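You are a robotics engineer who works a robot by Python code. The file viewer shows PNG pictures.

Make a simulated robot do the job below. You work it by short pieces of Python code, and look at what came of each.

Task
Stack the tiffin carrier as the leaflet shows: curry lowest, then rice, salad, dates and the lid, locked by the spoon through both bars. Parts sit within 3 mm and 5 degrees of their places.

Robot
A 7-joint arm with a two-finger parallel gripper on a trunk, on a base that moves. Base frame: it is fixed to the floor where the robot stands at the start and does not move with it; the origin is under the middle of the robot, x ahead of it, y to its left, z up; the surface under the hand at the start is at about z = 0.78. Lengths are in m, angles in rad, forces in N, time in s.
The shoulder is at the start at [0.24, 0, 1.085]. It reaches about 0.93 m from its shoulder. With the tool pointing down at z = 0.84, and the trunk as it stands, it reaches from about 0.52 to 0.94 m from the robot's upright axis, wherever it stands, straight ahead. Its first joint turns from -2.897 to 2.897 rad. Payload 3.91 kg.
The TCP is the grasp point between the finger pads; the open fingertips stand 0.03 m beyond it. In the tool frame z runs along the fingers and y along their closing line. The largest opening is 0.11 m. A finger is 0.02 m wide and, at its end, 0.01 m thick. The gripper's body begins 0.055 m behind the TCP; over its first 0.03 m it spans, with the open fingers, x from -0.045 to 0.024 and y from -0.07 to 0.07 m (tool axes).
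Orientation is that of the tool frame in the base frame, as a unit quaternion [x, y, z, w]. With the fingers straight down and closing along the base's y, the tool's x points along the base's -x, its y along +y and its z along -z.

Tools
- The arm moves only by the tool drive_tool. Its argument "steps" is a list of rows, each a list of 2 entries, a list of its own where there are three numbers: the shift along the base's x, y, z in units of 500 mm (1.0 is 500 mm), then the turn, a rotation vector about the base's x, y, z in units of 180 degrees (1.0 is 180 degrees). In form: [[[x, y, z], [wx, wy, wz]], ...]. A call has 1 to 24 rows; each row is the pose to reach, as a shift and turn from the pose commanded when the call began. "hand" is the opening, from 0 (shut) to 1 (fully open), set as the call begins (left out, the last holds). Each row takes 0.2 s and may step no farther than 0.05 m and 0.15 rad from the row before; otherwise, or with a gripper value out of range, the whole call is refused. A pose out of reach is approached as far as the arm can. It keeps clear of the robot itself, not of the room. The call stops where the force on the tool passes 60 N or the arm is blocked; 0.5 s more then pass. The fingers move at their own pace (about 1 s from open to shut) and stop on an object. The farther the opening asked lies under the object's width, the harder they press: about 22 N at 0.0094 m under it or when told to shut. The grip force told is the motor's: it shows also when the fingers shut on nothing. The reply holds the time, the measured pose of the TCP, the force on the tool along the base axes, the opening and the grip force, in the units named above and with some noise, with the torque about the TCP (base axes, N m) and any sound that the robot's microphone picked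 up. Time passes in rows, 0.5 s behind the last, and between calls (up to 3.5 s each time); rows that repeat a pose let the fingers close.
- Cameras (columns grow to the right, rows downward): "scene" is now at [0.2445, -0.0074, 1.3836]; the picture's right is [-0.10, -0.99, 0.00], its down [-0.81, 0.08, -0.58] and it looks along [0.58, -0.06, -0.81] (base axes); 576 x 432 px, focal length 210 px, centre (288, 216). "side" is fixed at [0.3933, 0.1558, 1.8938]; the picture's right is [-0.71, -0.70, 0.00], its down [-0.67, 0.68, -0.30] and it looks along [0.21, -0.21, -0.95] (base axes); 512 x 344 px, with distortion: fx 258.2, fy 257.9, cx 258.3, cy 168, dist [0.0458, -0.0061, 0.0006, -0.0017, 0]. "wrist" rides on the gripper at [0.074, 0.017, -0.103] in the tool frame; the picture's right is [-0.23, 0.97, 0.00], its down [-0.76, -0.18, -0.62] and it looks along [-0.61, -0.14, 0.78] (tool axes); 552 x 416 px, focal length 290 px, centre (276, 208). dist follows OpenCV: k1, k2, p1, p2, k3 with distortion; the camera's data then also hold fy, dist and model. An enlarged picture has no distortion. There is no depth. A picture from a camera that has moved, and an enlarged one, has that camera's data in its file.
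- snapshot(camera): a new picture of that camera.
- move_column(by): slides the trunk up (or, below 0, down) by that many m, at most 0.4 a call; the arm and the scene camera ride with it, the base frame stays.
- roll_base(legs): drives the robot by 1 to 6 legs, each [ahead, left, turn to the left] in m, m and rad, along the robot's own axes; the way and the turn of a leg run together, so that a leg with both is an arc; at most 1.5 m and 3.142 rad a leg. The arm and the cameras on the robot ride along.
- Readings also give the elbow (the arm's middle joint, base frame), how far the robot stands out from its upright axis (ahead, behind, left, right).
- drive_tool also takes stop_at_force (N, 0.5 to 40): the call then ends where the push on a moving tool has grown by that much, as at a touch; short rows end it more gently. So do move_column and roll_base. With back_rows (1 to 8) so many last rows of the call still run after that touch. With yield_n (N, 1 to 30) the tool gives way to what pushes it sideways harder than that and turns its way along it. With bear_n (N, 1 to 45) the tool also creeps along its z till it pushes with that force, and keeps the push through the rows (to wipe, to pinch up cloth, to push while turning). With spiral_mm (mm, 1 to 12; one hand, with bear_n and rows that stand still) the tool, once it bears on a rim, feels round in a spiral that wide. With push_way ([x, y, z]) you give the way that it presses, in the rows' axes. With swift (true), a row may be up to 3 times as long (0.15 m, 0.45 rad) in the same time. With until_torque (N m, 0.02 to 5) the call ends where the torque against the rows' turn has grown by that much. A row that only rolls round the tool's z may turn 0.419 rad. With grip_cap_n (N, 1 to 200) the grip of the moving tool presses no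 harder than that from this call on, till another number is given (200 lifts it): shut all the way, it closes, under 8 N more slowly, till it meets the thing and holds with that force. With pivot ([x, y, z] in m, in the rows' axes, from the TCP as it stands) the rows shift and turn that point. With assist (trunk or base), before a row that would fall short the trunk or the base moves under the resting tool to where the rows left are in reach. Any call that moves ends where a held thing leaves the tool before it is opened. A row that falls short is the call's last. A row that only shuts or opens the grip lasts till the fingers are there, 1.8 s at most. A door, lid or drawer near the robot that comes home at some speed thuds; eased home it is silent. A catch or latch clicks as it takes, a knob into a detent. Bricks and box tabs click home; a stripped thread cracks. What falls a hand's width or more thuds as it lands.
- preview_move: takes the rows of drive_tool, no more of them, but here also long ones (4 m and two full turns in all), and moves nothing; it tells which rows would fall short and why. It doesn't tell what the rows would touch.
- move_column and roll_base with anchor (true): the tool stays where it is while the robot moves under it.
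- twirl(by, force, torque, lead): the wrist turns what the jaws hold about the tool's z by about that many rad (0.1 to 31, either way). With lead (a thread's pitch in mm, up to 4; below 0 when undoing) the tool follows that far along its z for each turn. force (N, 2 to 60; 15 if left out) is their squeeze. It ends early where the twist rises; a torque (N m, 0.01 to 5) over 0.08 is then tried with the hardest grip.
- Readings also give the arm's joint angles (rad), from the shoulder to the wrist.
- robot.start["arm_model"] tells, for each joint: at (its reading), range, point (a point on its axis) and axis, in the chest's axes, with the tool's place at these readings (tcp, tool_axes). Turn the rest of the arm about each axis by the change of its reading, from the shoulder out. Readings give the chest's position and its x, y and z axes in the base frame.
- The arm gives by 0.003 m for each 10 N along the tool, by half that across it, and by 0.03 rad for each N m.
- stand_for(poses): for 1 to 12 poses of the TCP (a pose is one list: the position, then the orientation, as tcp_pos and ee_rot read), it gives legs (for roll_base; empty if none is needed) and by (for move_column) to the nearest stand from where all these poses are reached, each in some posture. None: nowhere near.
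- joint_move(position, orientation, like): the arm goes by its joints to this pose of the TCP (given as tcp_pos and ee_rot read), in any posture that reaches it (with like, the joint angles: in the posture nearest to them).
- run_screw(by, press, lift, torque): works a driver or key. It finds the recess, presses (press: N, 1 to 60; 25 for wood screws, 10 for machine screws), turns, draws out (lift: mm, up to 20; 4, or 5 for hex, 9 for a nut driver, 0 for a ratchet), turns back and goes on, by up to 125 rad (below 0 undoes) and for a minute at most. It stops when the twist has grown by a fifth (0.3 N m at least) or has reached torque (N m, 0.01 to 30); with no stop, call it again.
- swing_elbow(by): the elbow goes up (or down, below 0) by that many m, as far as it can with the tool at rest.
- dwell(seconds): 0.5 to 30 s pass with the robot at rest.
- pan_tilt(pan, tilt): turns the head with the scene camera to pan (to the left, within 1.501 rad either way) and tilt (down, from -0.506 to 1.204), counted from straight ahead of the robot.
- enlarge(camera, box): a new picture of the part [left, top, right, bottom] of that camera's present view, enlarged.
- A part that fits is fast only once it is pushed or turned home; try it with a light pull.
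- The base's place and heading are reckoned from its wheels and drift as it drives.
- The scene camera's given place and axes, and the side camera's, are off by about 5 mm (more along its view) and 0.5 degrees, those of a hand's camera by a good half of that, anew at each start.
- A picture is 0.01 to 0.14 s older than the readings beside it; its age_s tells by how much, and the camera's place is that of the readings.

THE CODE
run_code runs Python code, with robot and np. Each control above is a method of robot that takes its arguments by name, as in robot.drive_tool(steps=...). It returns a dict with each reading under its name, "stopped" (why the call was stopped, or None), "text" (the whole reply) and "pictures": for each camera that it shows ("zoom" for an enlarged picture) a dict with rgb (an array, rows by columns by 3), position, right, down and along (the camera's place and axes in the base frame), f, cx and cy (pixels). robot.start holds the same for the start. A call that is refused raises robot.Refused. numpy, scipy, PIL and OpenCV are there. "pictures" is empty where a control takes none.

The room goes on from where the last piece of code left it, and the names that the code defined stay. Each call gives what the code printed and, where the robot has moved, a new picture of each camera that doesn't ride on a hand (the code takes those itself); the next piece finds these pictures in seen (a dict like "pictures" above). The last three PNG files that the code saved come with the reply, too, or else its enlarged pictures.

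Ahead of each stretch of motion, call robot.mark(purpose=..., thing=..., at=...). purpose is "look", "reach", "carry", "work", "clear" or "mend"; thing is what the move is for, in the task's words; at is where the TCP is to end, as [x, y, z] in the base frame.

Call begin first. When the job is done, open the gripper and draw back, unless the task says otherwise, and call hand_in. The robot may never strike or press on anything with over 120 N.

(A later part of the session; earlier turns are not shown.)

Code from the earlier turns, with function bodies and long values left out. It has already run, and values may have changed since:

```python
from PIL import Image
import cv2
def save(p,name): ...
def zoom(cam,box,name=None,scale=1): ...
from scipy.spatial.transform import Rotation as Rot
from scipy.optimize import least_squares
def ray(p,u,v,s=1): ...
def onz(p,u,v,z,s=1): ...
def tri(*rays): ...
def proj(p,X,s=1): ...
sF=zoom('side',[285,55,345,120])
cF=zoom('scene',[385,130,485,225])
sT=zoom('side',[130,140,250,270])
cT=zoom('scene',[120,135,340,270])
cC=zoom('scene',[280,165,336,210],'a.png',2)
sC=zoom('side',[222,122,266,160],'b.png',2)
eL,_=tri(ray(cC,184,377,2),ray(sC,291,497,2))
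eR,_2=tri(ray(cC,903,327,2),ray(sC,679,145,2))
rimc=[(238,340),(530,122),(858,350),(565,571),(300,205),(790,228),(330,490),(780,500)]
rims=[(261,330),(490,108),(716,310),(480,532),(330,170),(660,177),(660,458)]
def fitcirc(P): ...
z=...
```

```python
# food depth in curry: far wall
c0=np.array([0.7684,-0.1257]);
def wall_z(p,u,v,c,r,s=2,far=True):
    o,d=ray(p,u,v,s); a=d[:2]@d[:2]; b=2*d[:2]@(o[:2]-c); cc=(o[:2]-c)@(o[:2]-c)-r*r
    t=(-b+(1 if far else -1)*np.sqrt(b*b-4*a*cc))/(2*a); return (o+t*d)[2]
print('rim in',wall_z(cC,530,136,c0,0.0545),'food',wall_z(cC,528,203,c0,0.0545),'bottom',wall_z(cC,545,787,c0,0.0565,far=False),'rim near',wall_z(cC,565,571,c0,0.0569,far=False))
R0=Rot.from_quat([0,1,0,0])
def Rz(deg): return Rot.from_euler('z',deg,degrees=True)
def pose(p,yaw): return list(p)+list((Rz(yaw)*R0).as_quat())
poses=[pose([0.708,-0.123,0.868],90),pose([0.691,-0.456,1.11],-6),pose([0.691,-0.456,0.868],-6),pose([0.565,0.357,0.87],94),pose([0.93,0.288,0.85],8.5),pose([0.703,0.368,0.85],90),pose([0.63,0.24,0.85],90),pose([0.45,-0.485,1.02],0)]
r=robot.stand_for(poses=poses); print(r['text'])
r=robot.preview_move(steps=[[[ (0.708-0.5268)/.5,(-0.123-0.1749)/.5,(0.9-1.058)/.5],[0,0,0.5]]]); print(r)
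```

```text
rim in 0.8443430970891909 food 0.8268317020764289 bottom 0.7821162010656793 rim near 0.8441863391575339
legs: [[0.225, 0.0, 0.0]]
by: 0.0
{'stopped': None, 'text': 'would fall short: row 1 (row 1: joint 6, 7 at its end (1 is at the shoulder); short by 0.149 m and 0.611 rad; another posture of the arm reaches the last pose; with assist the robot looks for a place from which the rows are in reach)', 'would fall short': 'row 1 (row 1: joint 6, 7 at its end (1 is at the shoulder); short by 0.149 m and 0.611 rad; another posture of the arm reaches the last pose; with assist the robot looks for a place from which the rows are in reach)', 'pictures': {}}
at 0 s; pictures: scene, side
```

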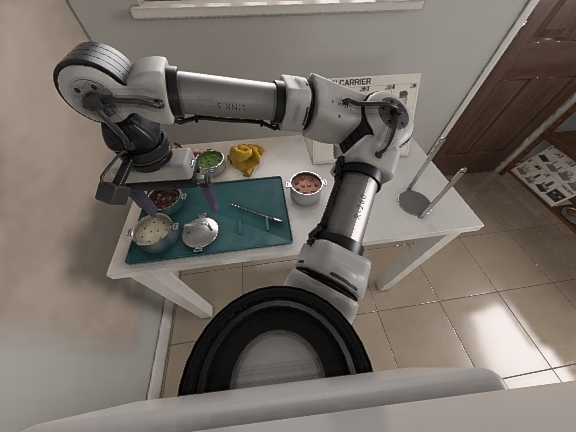

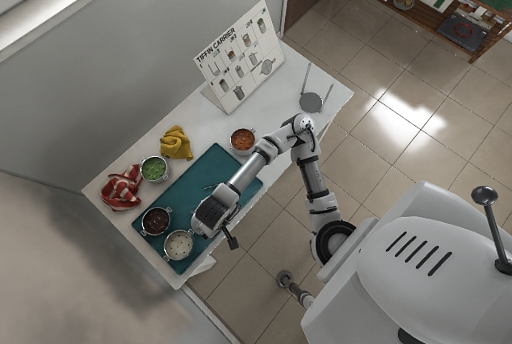

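```python
AM=robot.start['arm_model']; q0=np.array(AM['at']); PT=np.array(AM['point']); AX=np.array(AM['axis']); AX=AX/np.linalg.norm(AX,axis=1)[:,None]; RG=np.array(AM['range'])
def fk(q,chest=(0.1394,0,1.0854)):
    R=np.eye(3); t=np.zeros(3); pts=[]; axs=[]
    for i in range(7):
        pts.append(R@PT[i]+t); axs.append(R@AX[i])
        Ri=Rot.from_rotvec(AX[i]*(q[i]-q0[i])).as_matrix()
        t=t+R@(PT[i]-Ri@PT[i]); R=R@Ri
    return R@np.array(AM['tcp'])+t+chest, R@np.array(AM['tool_axes']).T, np.array(pts)+chest, np.array(axs)
def ik(p,Rm,qs,chest,w=0.02):
    def f(q):
        a,b,_,_=fk(q,chest); return np.r_[(a-p)*100,Rot.from_matrix(b@Rm.T).as_rotvec()*30,w*(q-qs)]
    r=least_squares(f,np.clip(qs,RG[:,0]+1e-3,RG[:,1]-1e-3),bounds=(RG[:,0],RG[:,1])); return r.x,np.linalg.norm(r.fun[:3])/100
print(fk(np.zeros(7))[2],fk(np.zeros(7))[0])
tests={'curry near':([0.710,-0.123,0.868],-90),'curry far':([0.82,-0.123,0.868],-90),'frL hi':([0.691,-0.456,1.11],-186),'frL lo':([0.691,-0.456,0.868],-186),'frR hi':([0.679,-0.564,1.11],-186),'frR lo':([0.679,-0.564,0.868],-186),
'rice near':([0.565,0.357,0.87],-86),'rice far':([0.675,0.365,0.87],-86),'salad L':([0.93,0.288,0.85],-171.5),'salad L0':([0.93,0.288,0.85],8.5),'salad R':([0.945,0.18,0.85],8.5),'salad R180':([0.945,0.18,0.85],-171.5),'dates far':([0.813,0.368,0.85],-90),'dates near':([0.703,0.368,0.85],-90),'lid':([0.63,0.24,0.85],-90)}
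for bx in (0.1,0.15):
  print(bx)
  for k,(p,y) in tests.items():
    qs=q0.copy(); qs[6]=0 if y<-45 else -2
    q,e=ik(np.array(p),(Rz(y)*R0).as_matrix(),qs,np.array([0.1394+bx,0,1.0854]))
    print(k,q.round(2),round(e,4),fk(q,np.array([0.1394+bx,0,1.0854]))[2][3].round(3))
for k,(p,y) in tests.items():
    print(k,robot.stand_for(poses=[pose(p,y)])['text'].replace('\n',' '))
```

```text
[[ 0.2394  0.      1.1854]
 [ 0.2394  0.      1.0854]
 [ 0.2394  0.      0.9774]
 [ 0.2747  0.      0.7254]
 [ 0.2393 -0.      0.6103]
 [ 0.2394 -0.0001  0.3655]
 [ 0.2394 -0.0001  0.2955]] [ 0.2395 -0.0001  0.1605]
0.1
curry near [ 1.42  1.57 -1.61  2.2  -1.59  1.54 -0.79] 0.0 [ 0.429 -0.35   1.086]
curry far [ 1.16  1.56 -1.6   1.82 -1.58  1.55 -0.91] 0.0 [ 0.515 -0.316  1.082]
frL hi [ 1.57  1.81 -1.26  1.28 -1.42  1.93 -0.12] 0.0 [ 0.373 -0.347  1.183]
frL lo [ 1.66  1.56 -1.59  1.49 -1.58  1.55 -0.06] 0.0 [ 0.342 -0.362  1.081]
frR hi [ 1.41  1.87 -1.42  0.73 -1.48  1.89 -0.54] 0.0 [ 0.427 -0.333  1.197]
frR lo [ 1.55  1.56 -1.58  1.05 -1.58  1.55 -0.4 ] 0.0 [ 0.381 -0.359  1.08 ]
rice near [ 0.04  1.55 -1.59  2.09 -1.6   1.57  0.41] 0.0 [0.7   0.022 1.078]
rice far [ 0.09  1.56 -1.59  1.83 -1.59  1.56  0.1 ] 0.0 [0.701 0.004 1.079]
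salad L [ 0.07  1.53 -1.59  1.05 -1.6   1.54  0.83] 0.0 [0.701 0.009 1.069]
salad L0 [ 0.07  1.53 -1.59  1.05 -1.59  1.53 -2.31] 0.0 [0.701 0.009 1.07 ]
salad R [ 0.32  1.53 -1.6   1.21 -1.6   1.53 -2.4 ] 0.0 [ 0.692 -0.078  1.07 ]
salad R180 [ 0.32  1.53 -1.59  1.21 -1.61  1.54  0.74] 0.0 [ 0.692 -0.078  1.069]
dates far [ 0.03  1.53 -1.6   1.38 -1.61  1.53 -0.22] 0.0 [0.7   0.025 1.07 ]
dates near [ 0.08  1.53 -1.61  1.74 -1.62  1.54  0.09] 0.0 [0.701 0.007 1.068]
lid [ 0.43  1.52 -1.64  2.24 -1.65  1.55  0.24] 0.0 [ 0.681 -0.118  1.066]
0.15
curry near [ 1.54  1.58 -1.61  2.35 -1.59  1.53 -0.76] 0.0 [ 0.436 -0.359  1.088]
curry far [ 1.28  1.57 -1.6   2.   -1.59  1.54 -0.85] 0.0 [ 0.527 -0.335  1.083]
frL hi [ 1.7   1.78 -1.2   1.41 -1.41  1.97 -0.11] 0.0 [ 0.376 -0.351  1.172]
frL lo [ 1.8   1.56 -1.59  1.62 -1.58  1.55 -0.07] 0.0 [ 0.343 -0.359  1.082]
frR hi [ 1.58  1.85 -1.36  0.94 -1.46  1.91 -0.49] 0.0 [ 0.419 -0.344  1.193]
frR lo [ 1.7   1.56 -1.59  1.2  -1.58  1.55 -0.39] 0.0 [ 0.38  -0.362  1.08 ]
rice near [-0.03  1.55 -1.59  2.17 -1.6   1.57  0.56] 0.0 [0.748 0.045 1.077]
rice far [ 0.07  1.55 -1.59  1.95 -1.59  1.56  0.24] 0.0 [0.751 0.011 1.079]
salad L [ 0.17  1.52 -1.59  1.31 -1.61  1.54  1.  ] 0.0 [ 0.75  -0.025  1.067]
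salad L0 [ 0.17  1.53 -1.6   1.31 -1.6   1.53 -2.14] 0.0 [ 0.75  -0.025  1.07 ]
salad R [ 0.41  1.53 -1.61  1.45 -1.6   1.53 -2.25] 0.0 [ 0.733 -0.113  1.07 ]
salad R180 [ 0.41  1.52 -1.59  1.45 -1.62  1.54  0.89] 0.0 [ 0.733 -0.112  1.067]
dates far [ 0.06  1.53 -1.61  1.56 -1.61  1.54 -0.08] 0.0 [0.751 0.012 1.069]
dates near [ 0.07  1.52 -1.61  1.87 -1.63  1.54  0.23] 0.0 [0.75  0.01  1.066]
lid [ 0.4   1.52 -1.64  2.35 -1.66  1.56  0.39] 0.0 [ 0.734 -0.106  1.063]
curry near legs: [] by: 0.0
curry far legs: [[0.075, 0.0, 0.0]] by: 0.0
frL hi legs: [[0.075, -0.075, 0.0]] by: 0.0
frL lo legs: [[0.075, -0.075, 0.0]] by: 0.0
frR hi legs: [[0.15, -0.15, 0.0]] by: 0.0
frR lo legs: [[0.075, -0.15, 0.0]] by: 0.0
rice near legs: [] by: 0.0
rice far legs: [] by: 0.0
salad L legs: [[0.15, 0.075, 0.0]] by: 0.0
salad L0 legs: [[0.15, 0.075, 0.0]] by: 0.0
salad R legs: [[0.15, 0.075, 0.0]] by: 0.0
salad R180 legs: [[0.15, 0.075, 0.0]] by: 0.0
dates far legs: [[0.075, 0.075, 0.0]] by: 0.0
dates near legs: [[0.0, 0.075, 0.0]] by: 0.0
lid legs: [] by: 0.0
at 0 s; pictures: scene, side
```

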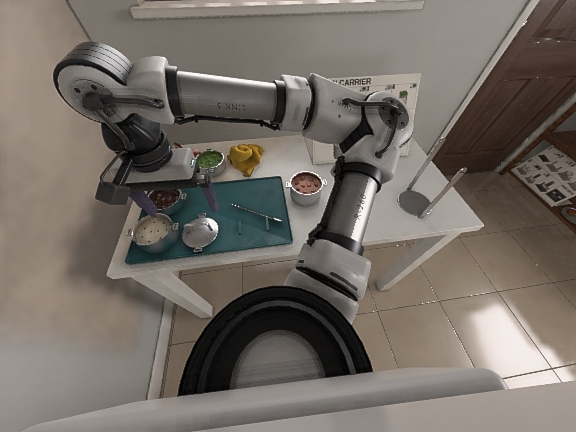

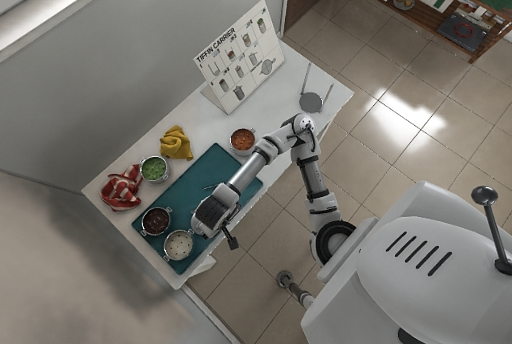

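```python
S0=robot.start['pictures']
# leaflet corners / table
for n,u,v,z in [('leaf bl',313.5,171.3,0.78),('leaf br',413.5,155,0.78),('table fl',108,276,0.78),('table fr',483,225,0.78)]:
    print(n,onz(S0['scene'],u,v,z))
print('leaf tr',tri(ray(S0['scene'],421,73),ray(S0['side'],265,-1)))
w0={'lid':zoom('wrist',[285,60,395,185]),'rice':zoom('wrist',[395,45,530,165]),'spoon':zoom('wrist',[165,120,305,225])}
c0z={'lid':zoom('scene',[170,205,230,255]),'rice':zoom('scene',[120,200,190,260]),'spoon':zoom('scene',[222,190,294,244])}
robot.mark(purpose='reach',thing='curry tin',at=[0.82,-0.123,0.865])
r=robot.roll_base(legs=[[0.12,-0.05,0]]); print(r['text'])
Image.fromarray(w0['lid']['rgb']).save('a.png')
```

```text
leaf bl [ 0.893  -0.1789  0.78  ]
leaf br [ 0.9529 -0.6403  0.78  ]
table fl [0.5127 0.4958 0.78  ]
table fr [ 0.5714 -0.7112  0.78  ]
leaf tr (array([ 1.0728, -0.5787,  1.0594]), [0.0042, 0.0042])
time: 1.7
tcp_pos: [0.6451, 0.1254, 1.0574]
ee_rot: [0.001, 1.0, 0.0, 0.001]
contact_force: [-0.1, 0.9, 0.3]
wrist_torque: [0.01, -0.01, -0.01]
finger_gap: 0.1099
grasp_force: 0.1
joint angles: [0.614, 1.78, -1.127, 2.229, -1.127, 1.778, -1.433]
elbow: [0.6618, -0.2265, 1.1778]
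trunk travel left (down, up): [-0.6, 0.082]
robot x, y, heading: [0.1157, -0.0463, -0.003]
stands out: [0.616, 0.34, 0.34, 0.34]
chest position: [0.2571, -0.0508, 1.0857]
chest axes: [[1.0, -0.0011, 0.0003], [0.0011, 1.0, -0.0001], [-0.0003, 0.0001, 1.0]]
head pan, tilt: [-0.099, 0.948]
at 2 s; pictures: scene, side, a.png
```

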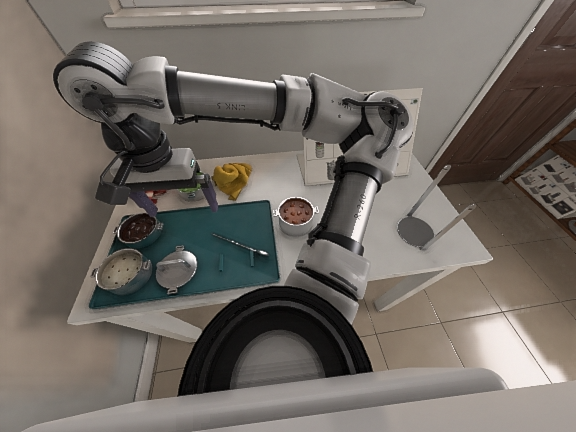

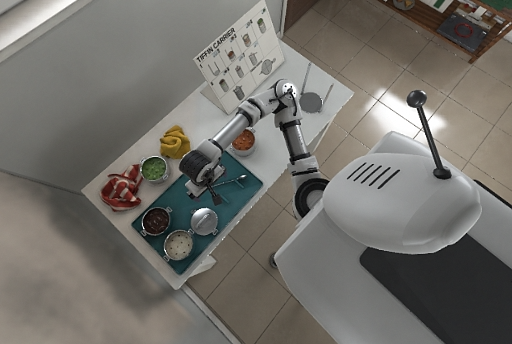

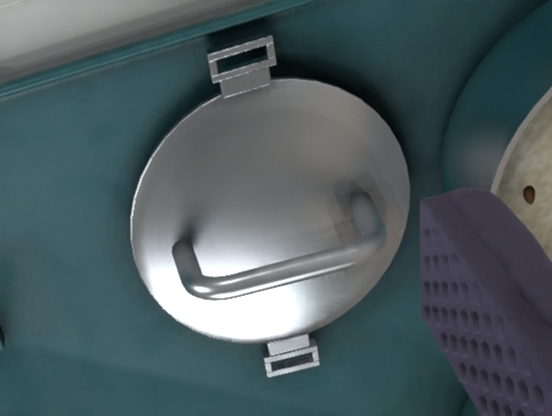

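```python
ST1=r
w=robot.snapshot(camera='wrist'); W1=w['pictures']['wrist']; print(w.keys())
Image.fromarray(W1['rgb']).resize((1104,832),Image.LANCZOS).save('a.png')
print(proj(W1,[[0.7392,0.1538,0.795],[0.66,-0.02,0.8]]))
s1sp=zoom('side',[198,160,256,200],'b.png',2)
w1sp=zoom('wrist',[120,20,330,150],'c.png',2)
```

```text
dict_keys(['stopped', 'text', 'taken', 'pictures'])
[[312.6511 129.6088]
 [164.3436 102.6703]]
at 2 s; pictures: a.png, b.png, c.png
```

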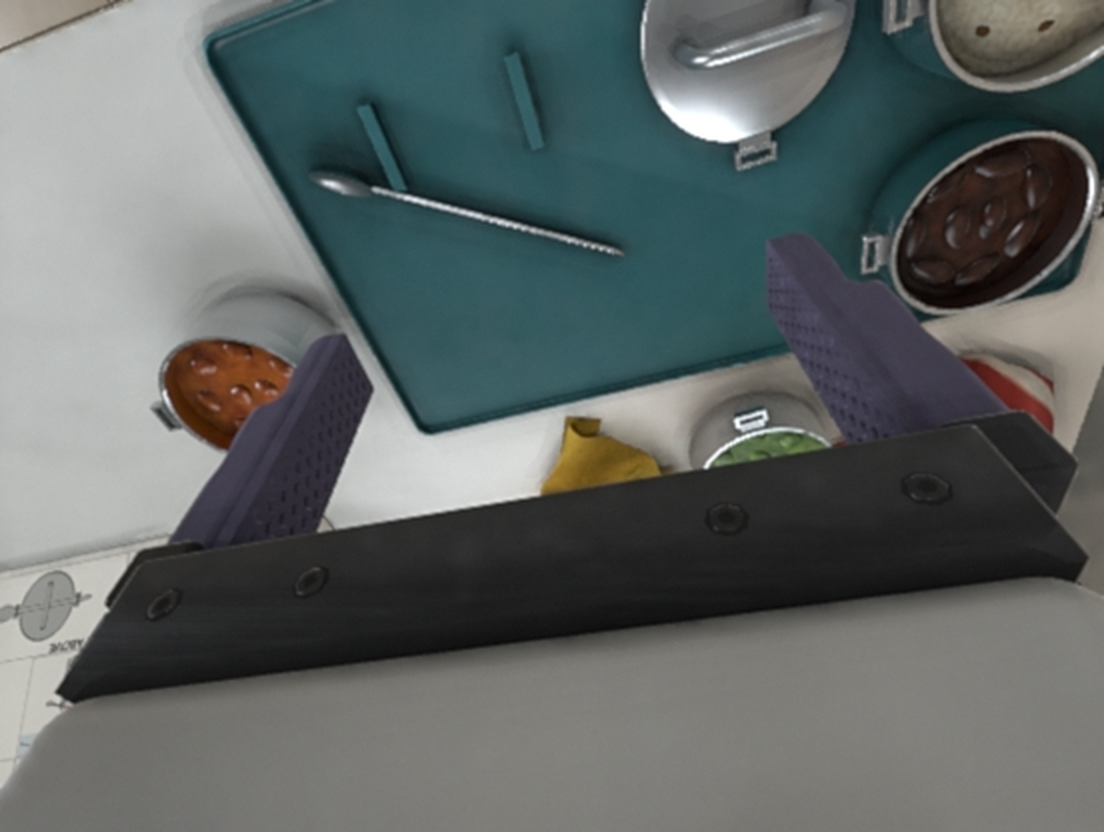

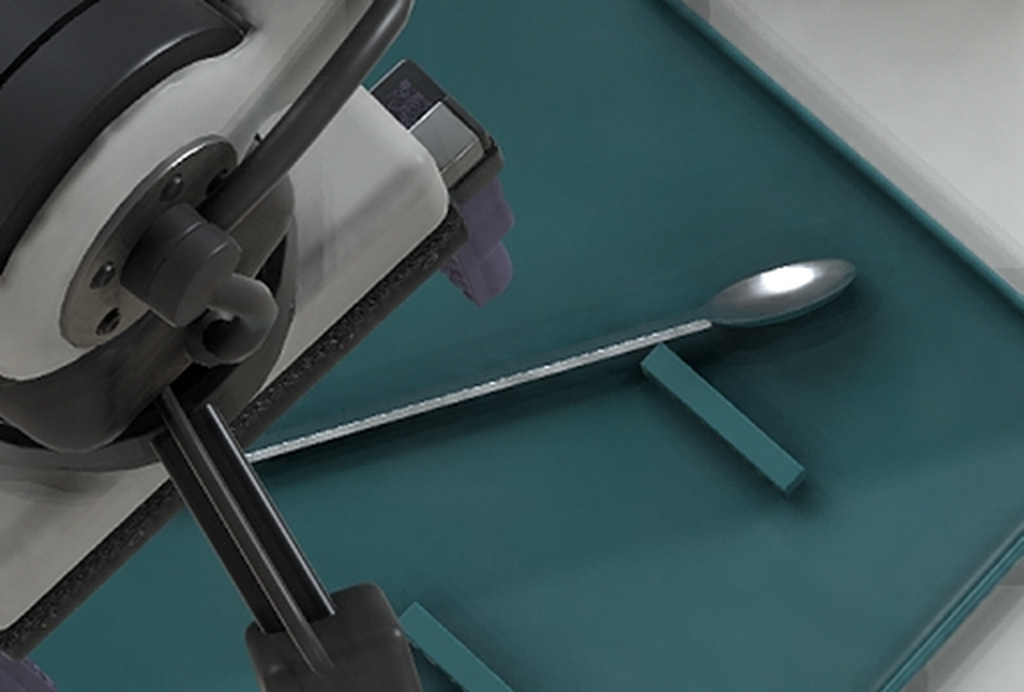

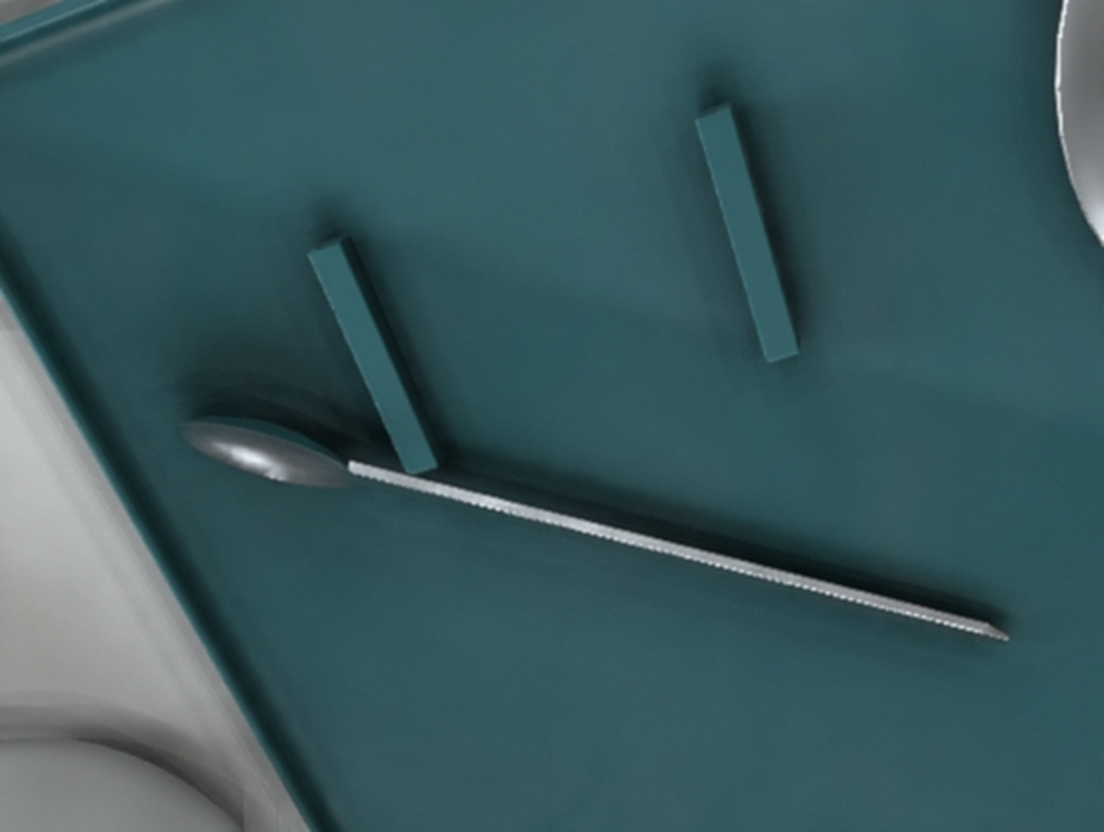

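```python
from scipy.spatial.transform import Slerp, RotationSpline
from scipy.interpolate import CubicSpline, PchipInterpolator
CMD={'p':np.array(ST1['tcp_pos']),'R':Rot.from_quat(ST1['ee_rot'])}
LAST={'r':ST1}
def ori(yaw): return Rz(yaw)*R0
def mkpath(wps,vmax=0.04,wmax=0.12,nmin=3,ease=True):
    """wps: list of (p,R); smooth path from CMD through them"""
    P=[CMD['p']]+[np.array(w[0],float) for w in wps]; Rs=[CMD['R']]+[w[1] for w in wps]
    d=[max(np.linalg.norm(P[i+1]-P[i])/vmax,(Rs[i+1]*Rs[i].inv()).magnitude()/wmax,1e-3) for i in range(len(wps))]
    s=np.r_[0,np.cumsum(d)]
    fp=PchipInterpolator(s,np.array(P),axis=0) if len(wps)>1 else (lambda t:P[0]+np.outer(t/s[-1],P[1]-P[0]))
    fr=Slerp(s,Rot.concatenate(Rs))
    n=max(nmin,int(np.ceil(s[-1])))
    while True:
        tt=np.arange(1,n+1)/n
        if ease and n>2:
            v=np.minimum(1,np.minimum(np.arange(n)+1,n-np.arange(n))/3.0); tt=np.cumsum(v)/v.sum()
        t=np.clip(tt*s[-1],0,s[-1]); pp=fp(t); rr=fr(t)
        dp=np.linalg.norm(np.diff(np.vstack([P[0],pp]),axis=0),axis=1).max()
        ra=Rot.concatenate([Rs[0],rr]); dr=(ra[1:]*ra[:-1].inv()).magnitude().max()
        if dp<=min(0.049,vmax*1.15) and dr<=min(0.148,wmax*1.15): break
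        n+=1
    return [(pp[i],rr[i]) for i in range(n)]
def torows(path):
    return [[list((p-CMD['p'])/0.5),list((R*CMD['R'].inv()).as_rotvec()/np.pi)] for p,R in path]
def brief(r):
    R=Rot.from_quat(r['ee_rot']); e=(R*R0.inv()).as_euler('zyx',degrees=True)
    print('t',r['time'],'stop',r['stopped'],'tcp',r['tcp_pos'],'zyx',e.round(2),'F',r['contact_force'],'T',r['wrist_torque'],'gap',r['finger_gap'],'grip',r['grasp_force'])
    print('   q',r['joint angles'],'elbow',r['elbow'],'chest',r['chest position'],{k:v for k,v in r.items() if k not in ST1 })
def run(path,**kw):
    assert len(path)<=24,len(path)
    r=robot.drive_tool(steps=torows(path),**kw); LAST['r']=r
    if r['stopped'] is None:
        CMD['p']=np.array(path[-1][0]); CMD['R']=path[-1][1]
    else:
        CMD['p']=np.array(r['tcp_pos']); CMD['R']=Rot.from_quat(r['ee_rot']); print(r['text'])
    brief(r); return r
def prev(path): 
    t=robot.preview_move(steps=torows(path))['text']; print(len(path),'rows:',t); return t
path=mkpath([([0.818,-0.123,0.925],ori(-90))])
prev(path)
```

```text
14 rows: every row is in reach
at 2 s; pictures: scene, side
```

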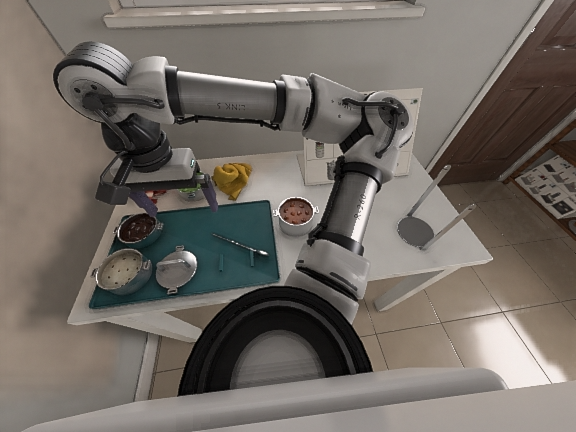

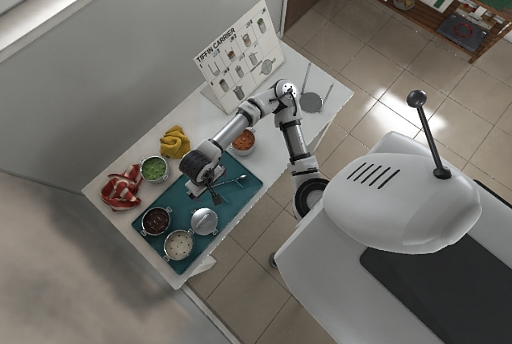

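```python
c1F=zoom('scene',[385,155,490,258]); c1C=zoom('scene',[268,190,324,240])
Image.fromarray(c1F['rgb']).resize((1152,864),Image.LANCZOS).save('a.png')
W1z={'dates':zoom('wrist',[420,50,552,170]),'lid':zoom('wrist',[310,0,440,95]),'fingers':zoom('wrist',[130,100,430,230])}
robot.mark(purpose='reach',thing='curry tin',at=[0.818,-0.123,0.862])
r=run(path,hand=0.22); ST2=r
W2=robot.snapshot(camera='wrist')['pictures']['wrist']
Image.fromarray(W2['rgb']).resize((1104,832),Image.LANCZOS).save('b.png')
```

```text
t 5.1 stop None tcp [0.8187, -0.1252, 0.9252] zyx [-90.16   0.24   0.41] F [-0.4, 0.0, 0.1] T [0.01, 0.02, 0.01] gap 0.0244 grip 0.1
   q [1.129, 1.702, -1.548, 1.923, -1.433, 1.545, -0.777] elbow [0.5418, -0.3574, 1.1336] chest [0.2576, -0.0493, 1.0873] {"joints allow a turn about the tool's z of": [3.84, -2.094]}
at 5 s; pictures: scene, side, a.png, b.png
```

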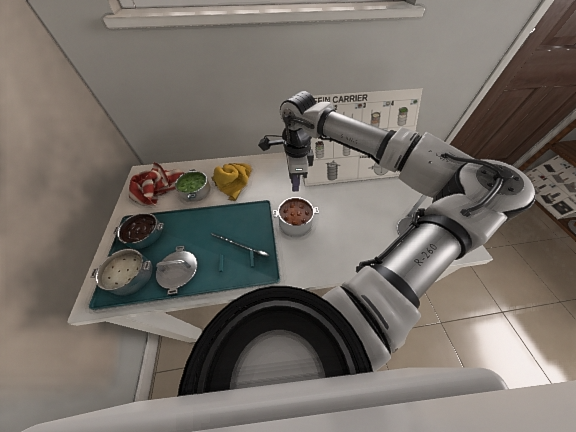

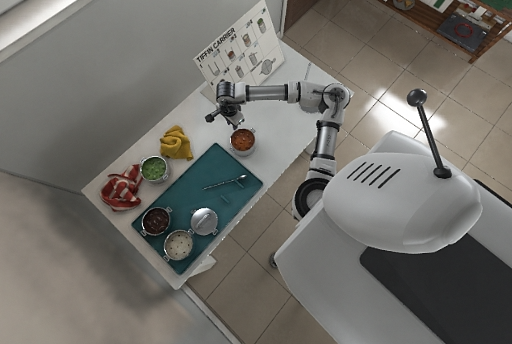

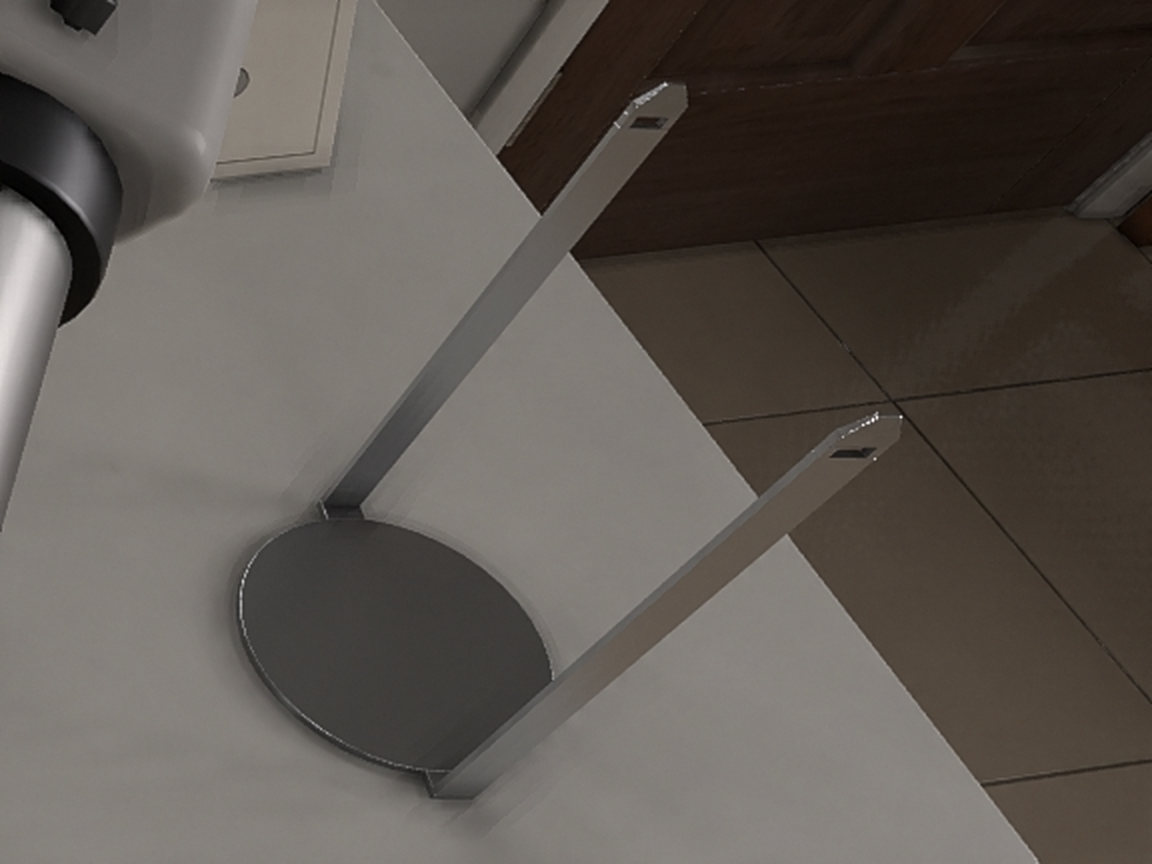

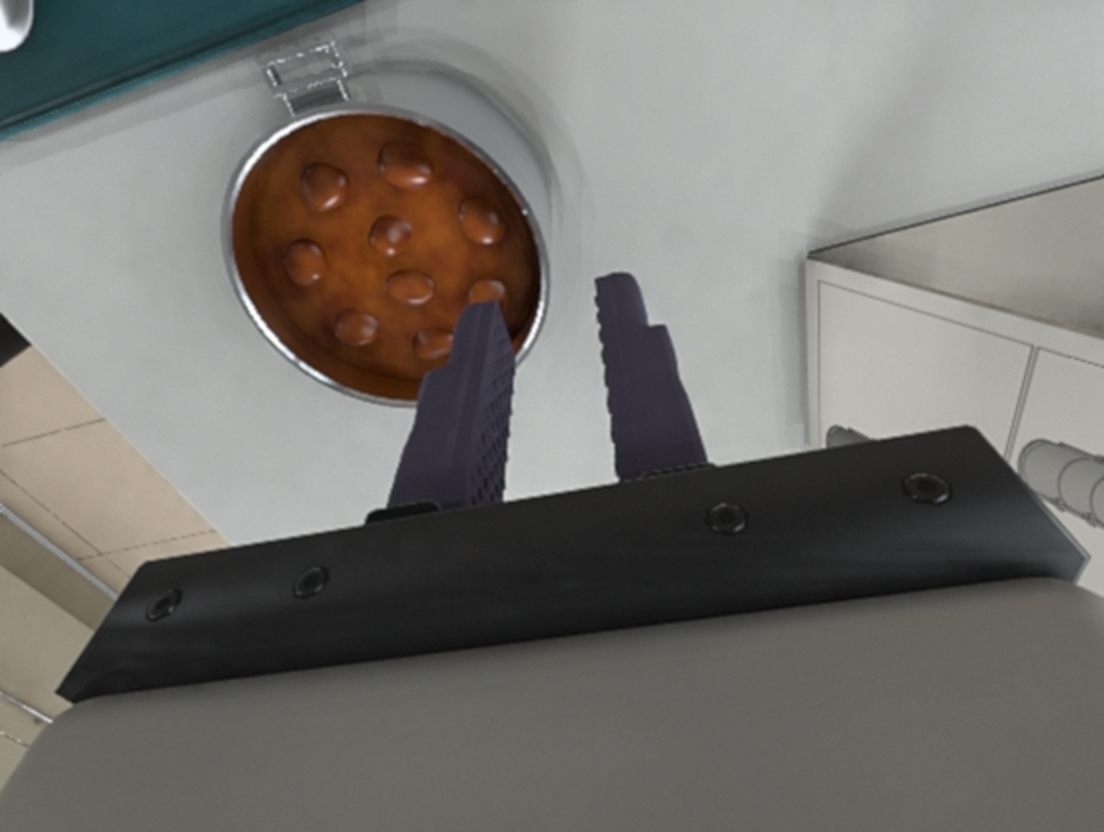

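```python
w2C=zoom('wrist',[95,10,345,210],'a.png',2)
w2E=zoom('wrist',[108,8,200,77],'b.png',2)
lf=zoom('scene',[305,88,425,188],'c.png',2)
c2={'rice':zoom('scene',[85,243,165,303]),'dates':zoom('scene',[105,203,175,255]),'salad':zoom('scene',[165,162,221,206]),'lid':zoom('scene',[140,240,215,300]),'spoon':zoom('scene',[205,220,281,277]),'curry':zoom('scene',[264,170,330,240])}
s2={'rice':zoom('side',[152,222,208,268]),'dates':zoom('side',[130,200,182,242]),'salad':zoom('side',[128,148,182,190]),'lid':zoom('side',[180,200,232,242]),'spoon':zoom('side',[196,164,256,204]),'curry':zoom('side',[212,110,276,160])}
```

```text
at 5 s; pictures: a.png, b.png, c.png
```

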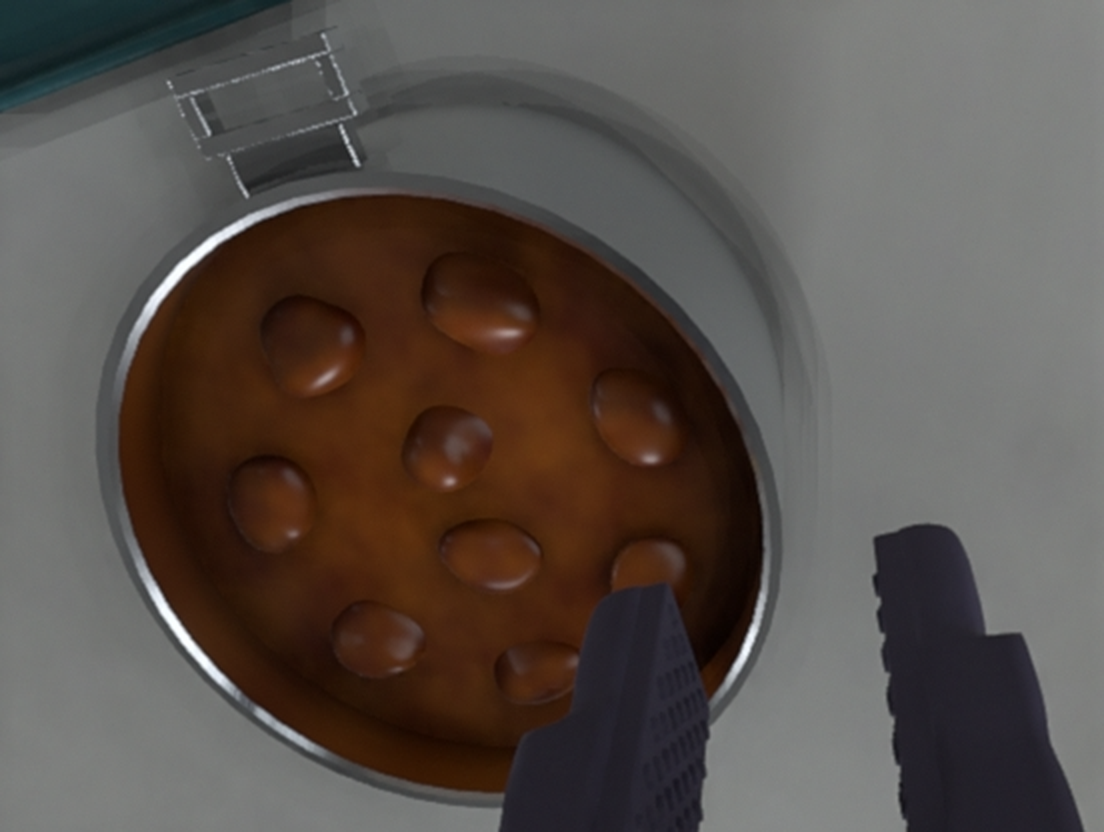

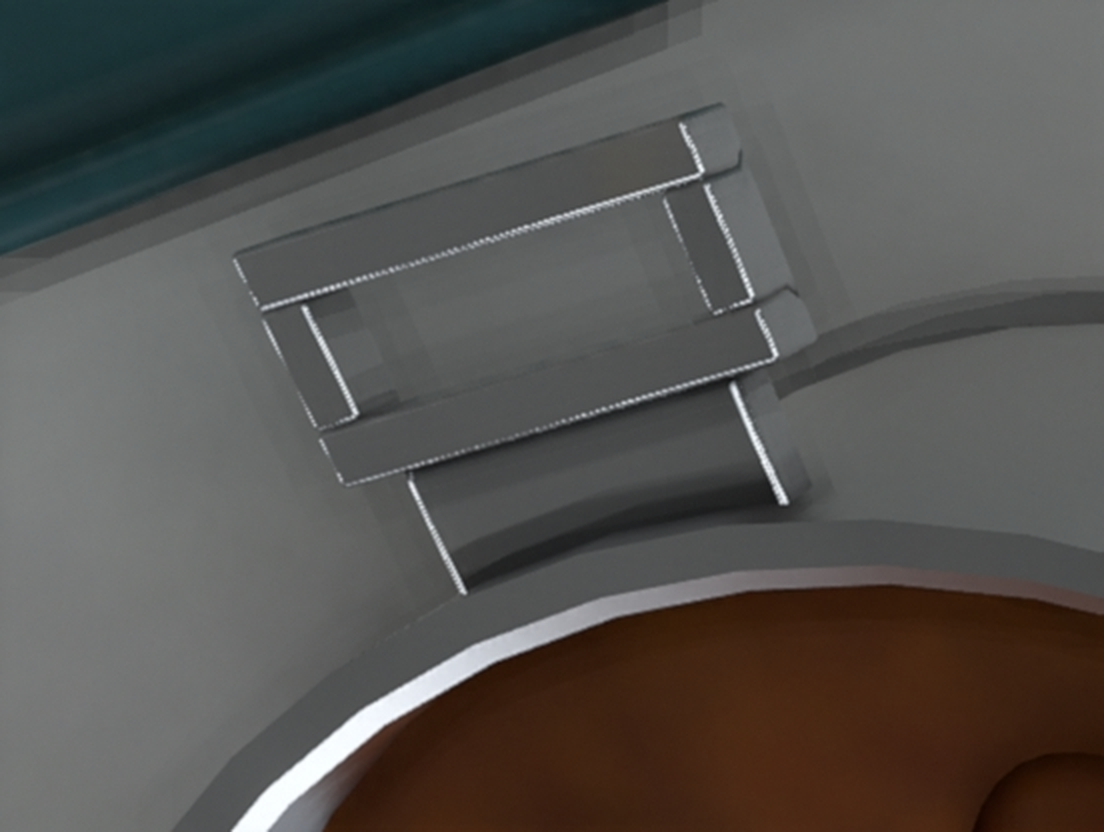

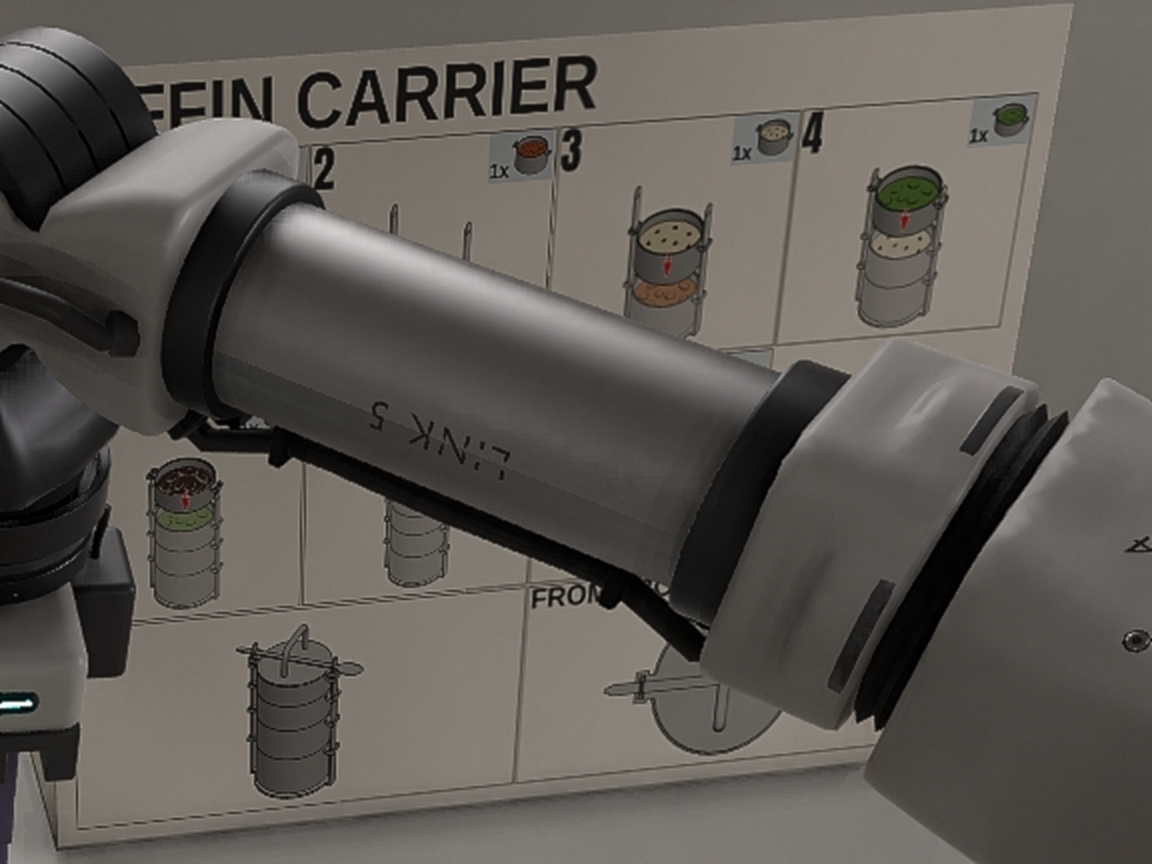

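```python
from scipy.ndimage import map_coordinates, gaussian_filter
def circle_pts(c,R,rad,n=120,dz=0):
    a=np.linspace(0,2*np.pi,n,endpoint=False)
    P=np.stack([rad*np.cos(a),rad*np.sin(a),np.full(n,dz)],1); T=np.stack([-np.sin(a),np.cos(a),0*a],1)
    return R.apply(P)+c,R.apply(T)
def find_edges(p,P,T,w,sig=0.8,img=None):
    im=gaussian_filter(p['rgb'].astype(float),(sig,sig,0)) if img is None else img
    uv=proj(p,P); t=proj(p,P+T*1e-4)-uv; t/=np.linalg.norm(t,axis=1)[:,None]; n=np.stack([-t[:,1],t[:,0]],1)
    s=np.arange(-w-1,w+1.01,0.25); prof=0
    for k in (-1.5,0,1.5):
        xy=uv[:,None,:]+n[:,None,:]*s[None,:,None]+k*t[:,None,:]
        prof=prof+np.stack([map_coordinates(im[...,c],[xy[...,1]-.5,xy[...,0]-.5],order=1,mode='nearest') for c in range(im.shape[2])],-1)/3
    g=np.linalg.norm(np.gradient(prof,axis=1),axis=2)*4
    i=np.argmax(g[:,4:-4],1)+4; gm=g[np.arange(len(i)),i]
    H,Wd=im.shape[:2]; ok=(uv[:,0]>2)&(uv[:,0]<Wd-2)&(uv[:,1]>2)&(uv[:,1]<H-2)&(i>4)&(i<len(s)-5)&(gm>1.5)
    return uv+n*s[i][:,None],n,ok,gm
def overlay(p,polys,name,s=2,pts=None):
    im=np.array(Image.fromarray(p['rgb']).resize((p['rgb'].shape[1]*s,p['rgb'].shape[0]*s),Image.LANCZOS))
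    cols=[(0,255,0),(255,0,0),(0,200,255),(255,255,0),(255,0,255)]
    for k,P in enumerate(polys):
        uv=proj(p,P,s)-0.5
        cv2.polylines(im,[np.round(uv*16).astype(np.int32)],True,cols[k%5],1,cv2.LINE_AA,4)
    if pts is not None:
        for q in pts: cv2.circle(im,(int(q[0]*s),int(q[1]*s)),2,(255,255,0),-1)
    Image.fromarray(im).save(name)
def chroma(p,sig=0.8):
    im=gaussian_filter(p['rgb'].astype(float),(sig,sig,0)); return im/(im.sum(2,keepdims=True)+10)*400
def fit_rim(p,c,R,rad,free='xy',ws=(8,4,2),img=None,sel=None):
    c=np.array(c,float)
    def un(x):
        cc=c.copy(); RR=R; rr=rad; i=0
        for k,ch in enumerate('xyz'):
            if ch in free: cc[k]+=x[i]; i+=1
        if 't' in free: RR=Rot.from_rotvec([x[i],x[i+1],0])*R; i+=2
        if 'r' in free: rr=rad+x[i]; i+=1
        return cc,RR,rr
    x=np.zeros(len(free)+('t' in free))
    for w in ws:
        P,T=circle_pts(*un(x),n=180); e,n,ok,gm=find_edges(p,P,T,w,img=img)
        if sel is not None: ok&=sel(P,e)
        f=lambda x:((proj(p,circle_pts(*un(x),n=180)[0])-e)*n).sum(1)[ok]
        r=least_squares(f,x,loss='cauchy',f_scale=0.4,x_scale=0.001); x=r.x
    good=np.abs(r.fun)<1
    return (*un(x),e[ok][good],(int(good.sum()),round(float(np.sqrt(np.mean(r.fun[good]**2))),2)))
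I3=Rot.identity()
pin=[(400,195),(250,228),(120,440),(330,752),(470,791),(763,540),(700,358),(560,236)]
for z in (0.84,0.845,0.85): print(z,fitcirc([onz(w2C,*q,z,2) for q in pin]))
q,_=fitcirc([onz(w2C,*q,0.845,2) for q in pin])
res=fit_rim(w2C,[q[0],q[1],0.845],I3,q[2],'xyrt',img=chroma(w2C)); print(res[0],res[1].as_rotvec(degrees=True),res[2],res[4])
overlay(w2C,[circle_pts(*res[:3])[0],circle_pts(res[0],res[1],res[2]+0.003)[0]],'a.png',pts=res[3])
earw=[(233,256),(681,120),(778,358),(343,486)]; earin=[(305,303),(664,196),(712,312),(358,416)]
for z in (0.84,0.845):
  for pts in (earw,earin):
    P=np.array([onz(w2E,*q,z,2) for q in pts]); print(z,P.mean(0),np.linalg.norm(P-np.roll(P,1,0),axis=1),np.degrees(np.arctan2(*((P[1]-P[0]+P[2]-P[3])[[1,0]]))))
Image.fromarray(c2['curry']['rgb']).resize((1152,864),Image.LANCZOS).save('b.png')
Image.fromarray(s2['curry']['rgb']).resize((1024,692),Image.LANCZOS).save('c.png')
```

```text
0.84 (array([ 0.761 , -0.1232,  0.0528]), array([-0.0001, -0.0002,  0.0001,  0.0001, -0.0001, -0.0001,  0.0001,  0.0003]))
0.845 (array([ 0.7631, -0.1213,  0.0514]), array([-0.0001, -0.0002,  0.0001,  0.0001, -0.0001, -0.0001,  0.0001,  0.0003]))
0.85 (array([ 0.7651, -0.1194,  0.05  ]), array([-0.0001, -0.0002,  0.0001,  0.0001, -0.0001, -0.0001,  0.0001,  0.0002]))
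[ 0.7631 -0.1211  0.845 ] [0.1149 0.332  0.    ] 0.05092136907486264 (150, 0.41)
0.84 [ 0.7618 -0.0571  0.84  ] [0.0098 0.0228 0.0097 0.0229] 0.290625910167097
0.84 [ 0.7618 -0.0571  0.84  ] [0.0048 0.0184 0.0048 0.0184] 0.1715397620812209
0.845 [ 0.7637 -0.0569  0.845 ] [0.0095 0.0222 0.0095 0.0223] 0.2906259101670876
0.845 [ 0.7638 -0.0569  0.845 ] [0.0047 0.0179 0.0046 0.018 ] 0.17153976208121754
at 5 s; pictures: a.png, b.png, c.png
```

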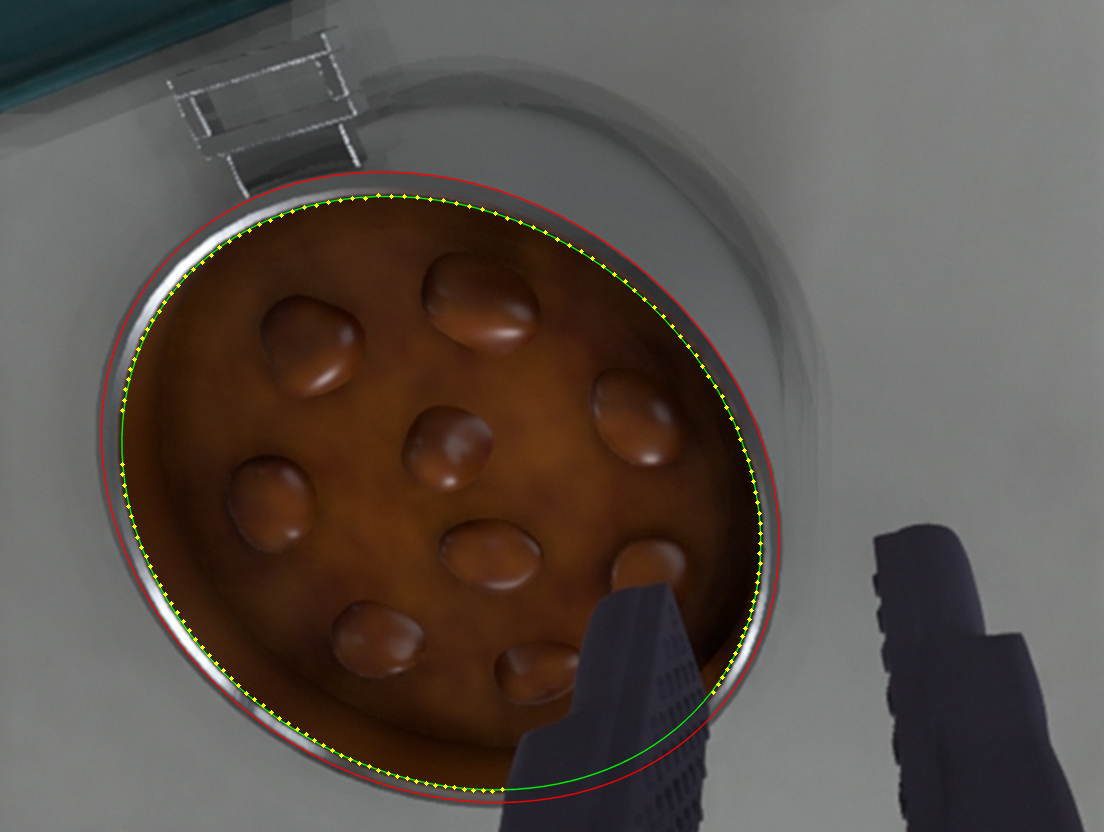

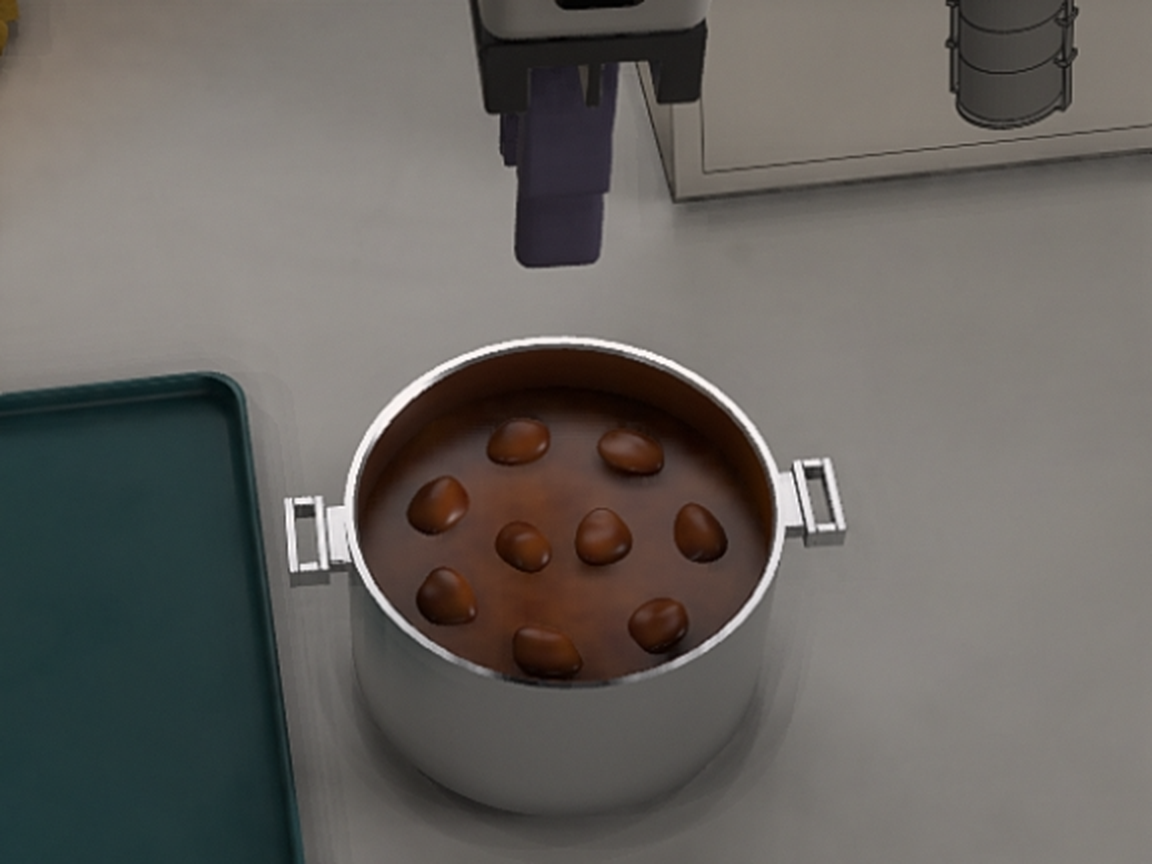

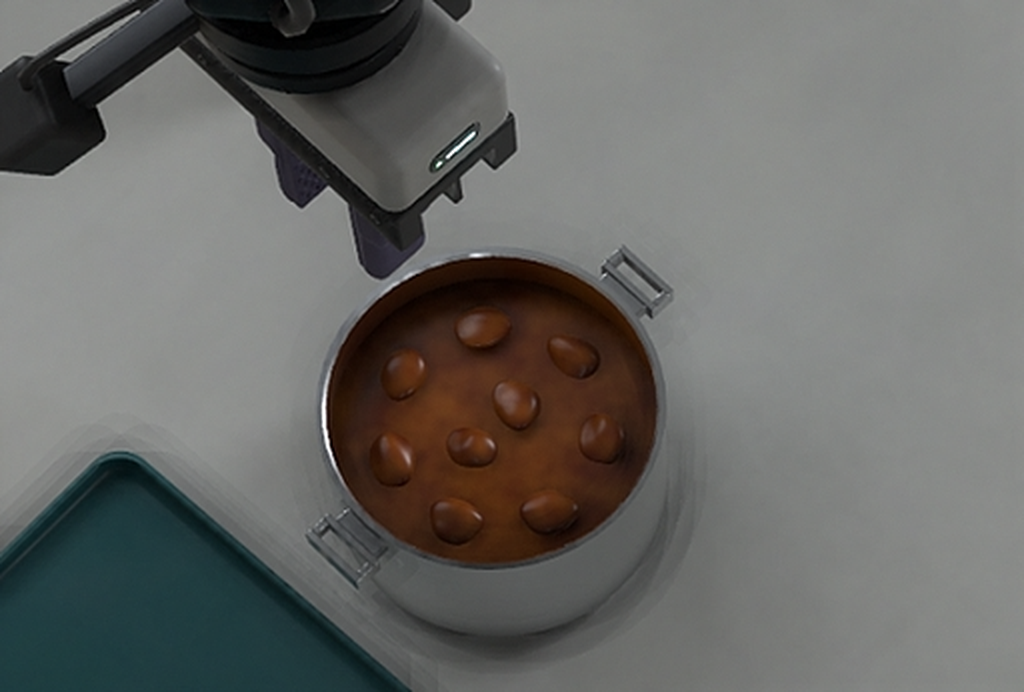

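```python
def T2B(r,X): return Rot.from_quat(r['ee_rot']).apply(X)+np.array(r['tcp_pos'])
def B2T(r,X): return Rot.from_quat(r['ee_rot']).inv().apply(np.array(X)-np.array(r['tcp_pos']))
for r_,W in ((robot.start,robot.start['pictures']['wrist']),(ST1,W1),(ST2,W2)):
    Rt=Rot.from_quat(r_['ee_rot']).inv()
    print(B2T(r_,W['position']),Rt.apply(W['right']),Rt.apply(W['down']),Rt.apply(W['along']))
def pads(r,g):
    return [T2B(r,[[0.01,s*g/2,0.03],[-0.01,s*g/2,0.03],[-0.01,s*g/2,-0.02],[0.01,s*g/2,-0.02]]) for s in (-1,1)]
body=lambda r:T2B(r,[[0.024,-0.07,-0.055],[0.024,0.07,-0.055]])
overlay(W1z['fingers'],pads(ST1,0.11)+[body(ST1)],'a.png')
w2f=zoom('wrist',[205,120,355,260])
overlay(w2f,pads(ST2,0.0244)+[body(ST2)],'b.png')
overlay(c2['curry'],pads(ST2,0.0244)+[circle_pts(np.array([0.7615,-0.1226,0.8415]),I3,0.055)[0]],'c.png')
```

```text
[ 0.073   0.0177 -0.1036] [-0.2261  0.9741 -0.0006] [-0.7629 -0.1775 -0.6217] [-0.6056 -0.1401  0.7833]
[ 0.0733  0.0172 -0.1052] [-0.2264  0.9741 -0.    ] [-0.7611 -0.177  -0.624 ] [-0.6077 -0.1413  0.7814]
[ 0.0755  0.0177 -0.1033] [-0.2272  0.9739 -0.0006] [-0.7621 -0.1782 -0.6224] [-0.6063 -0.141   0.7826]
at 5 s; pictures: a.png, b.png, c.png
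```

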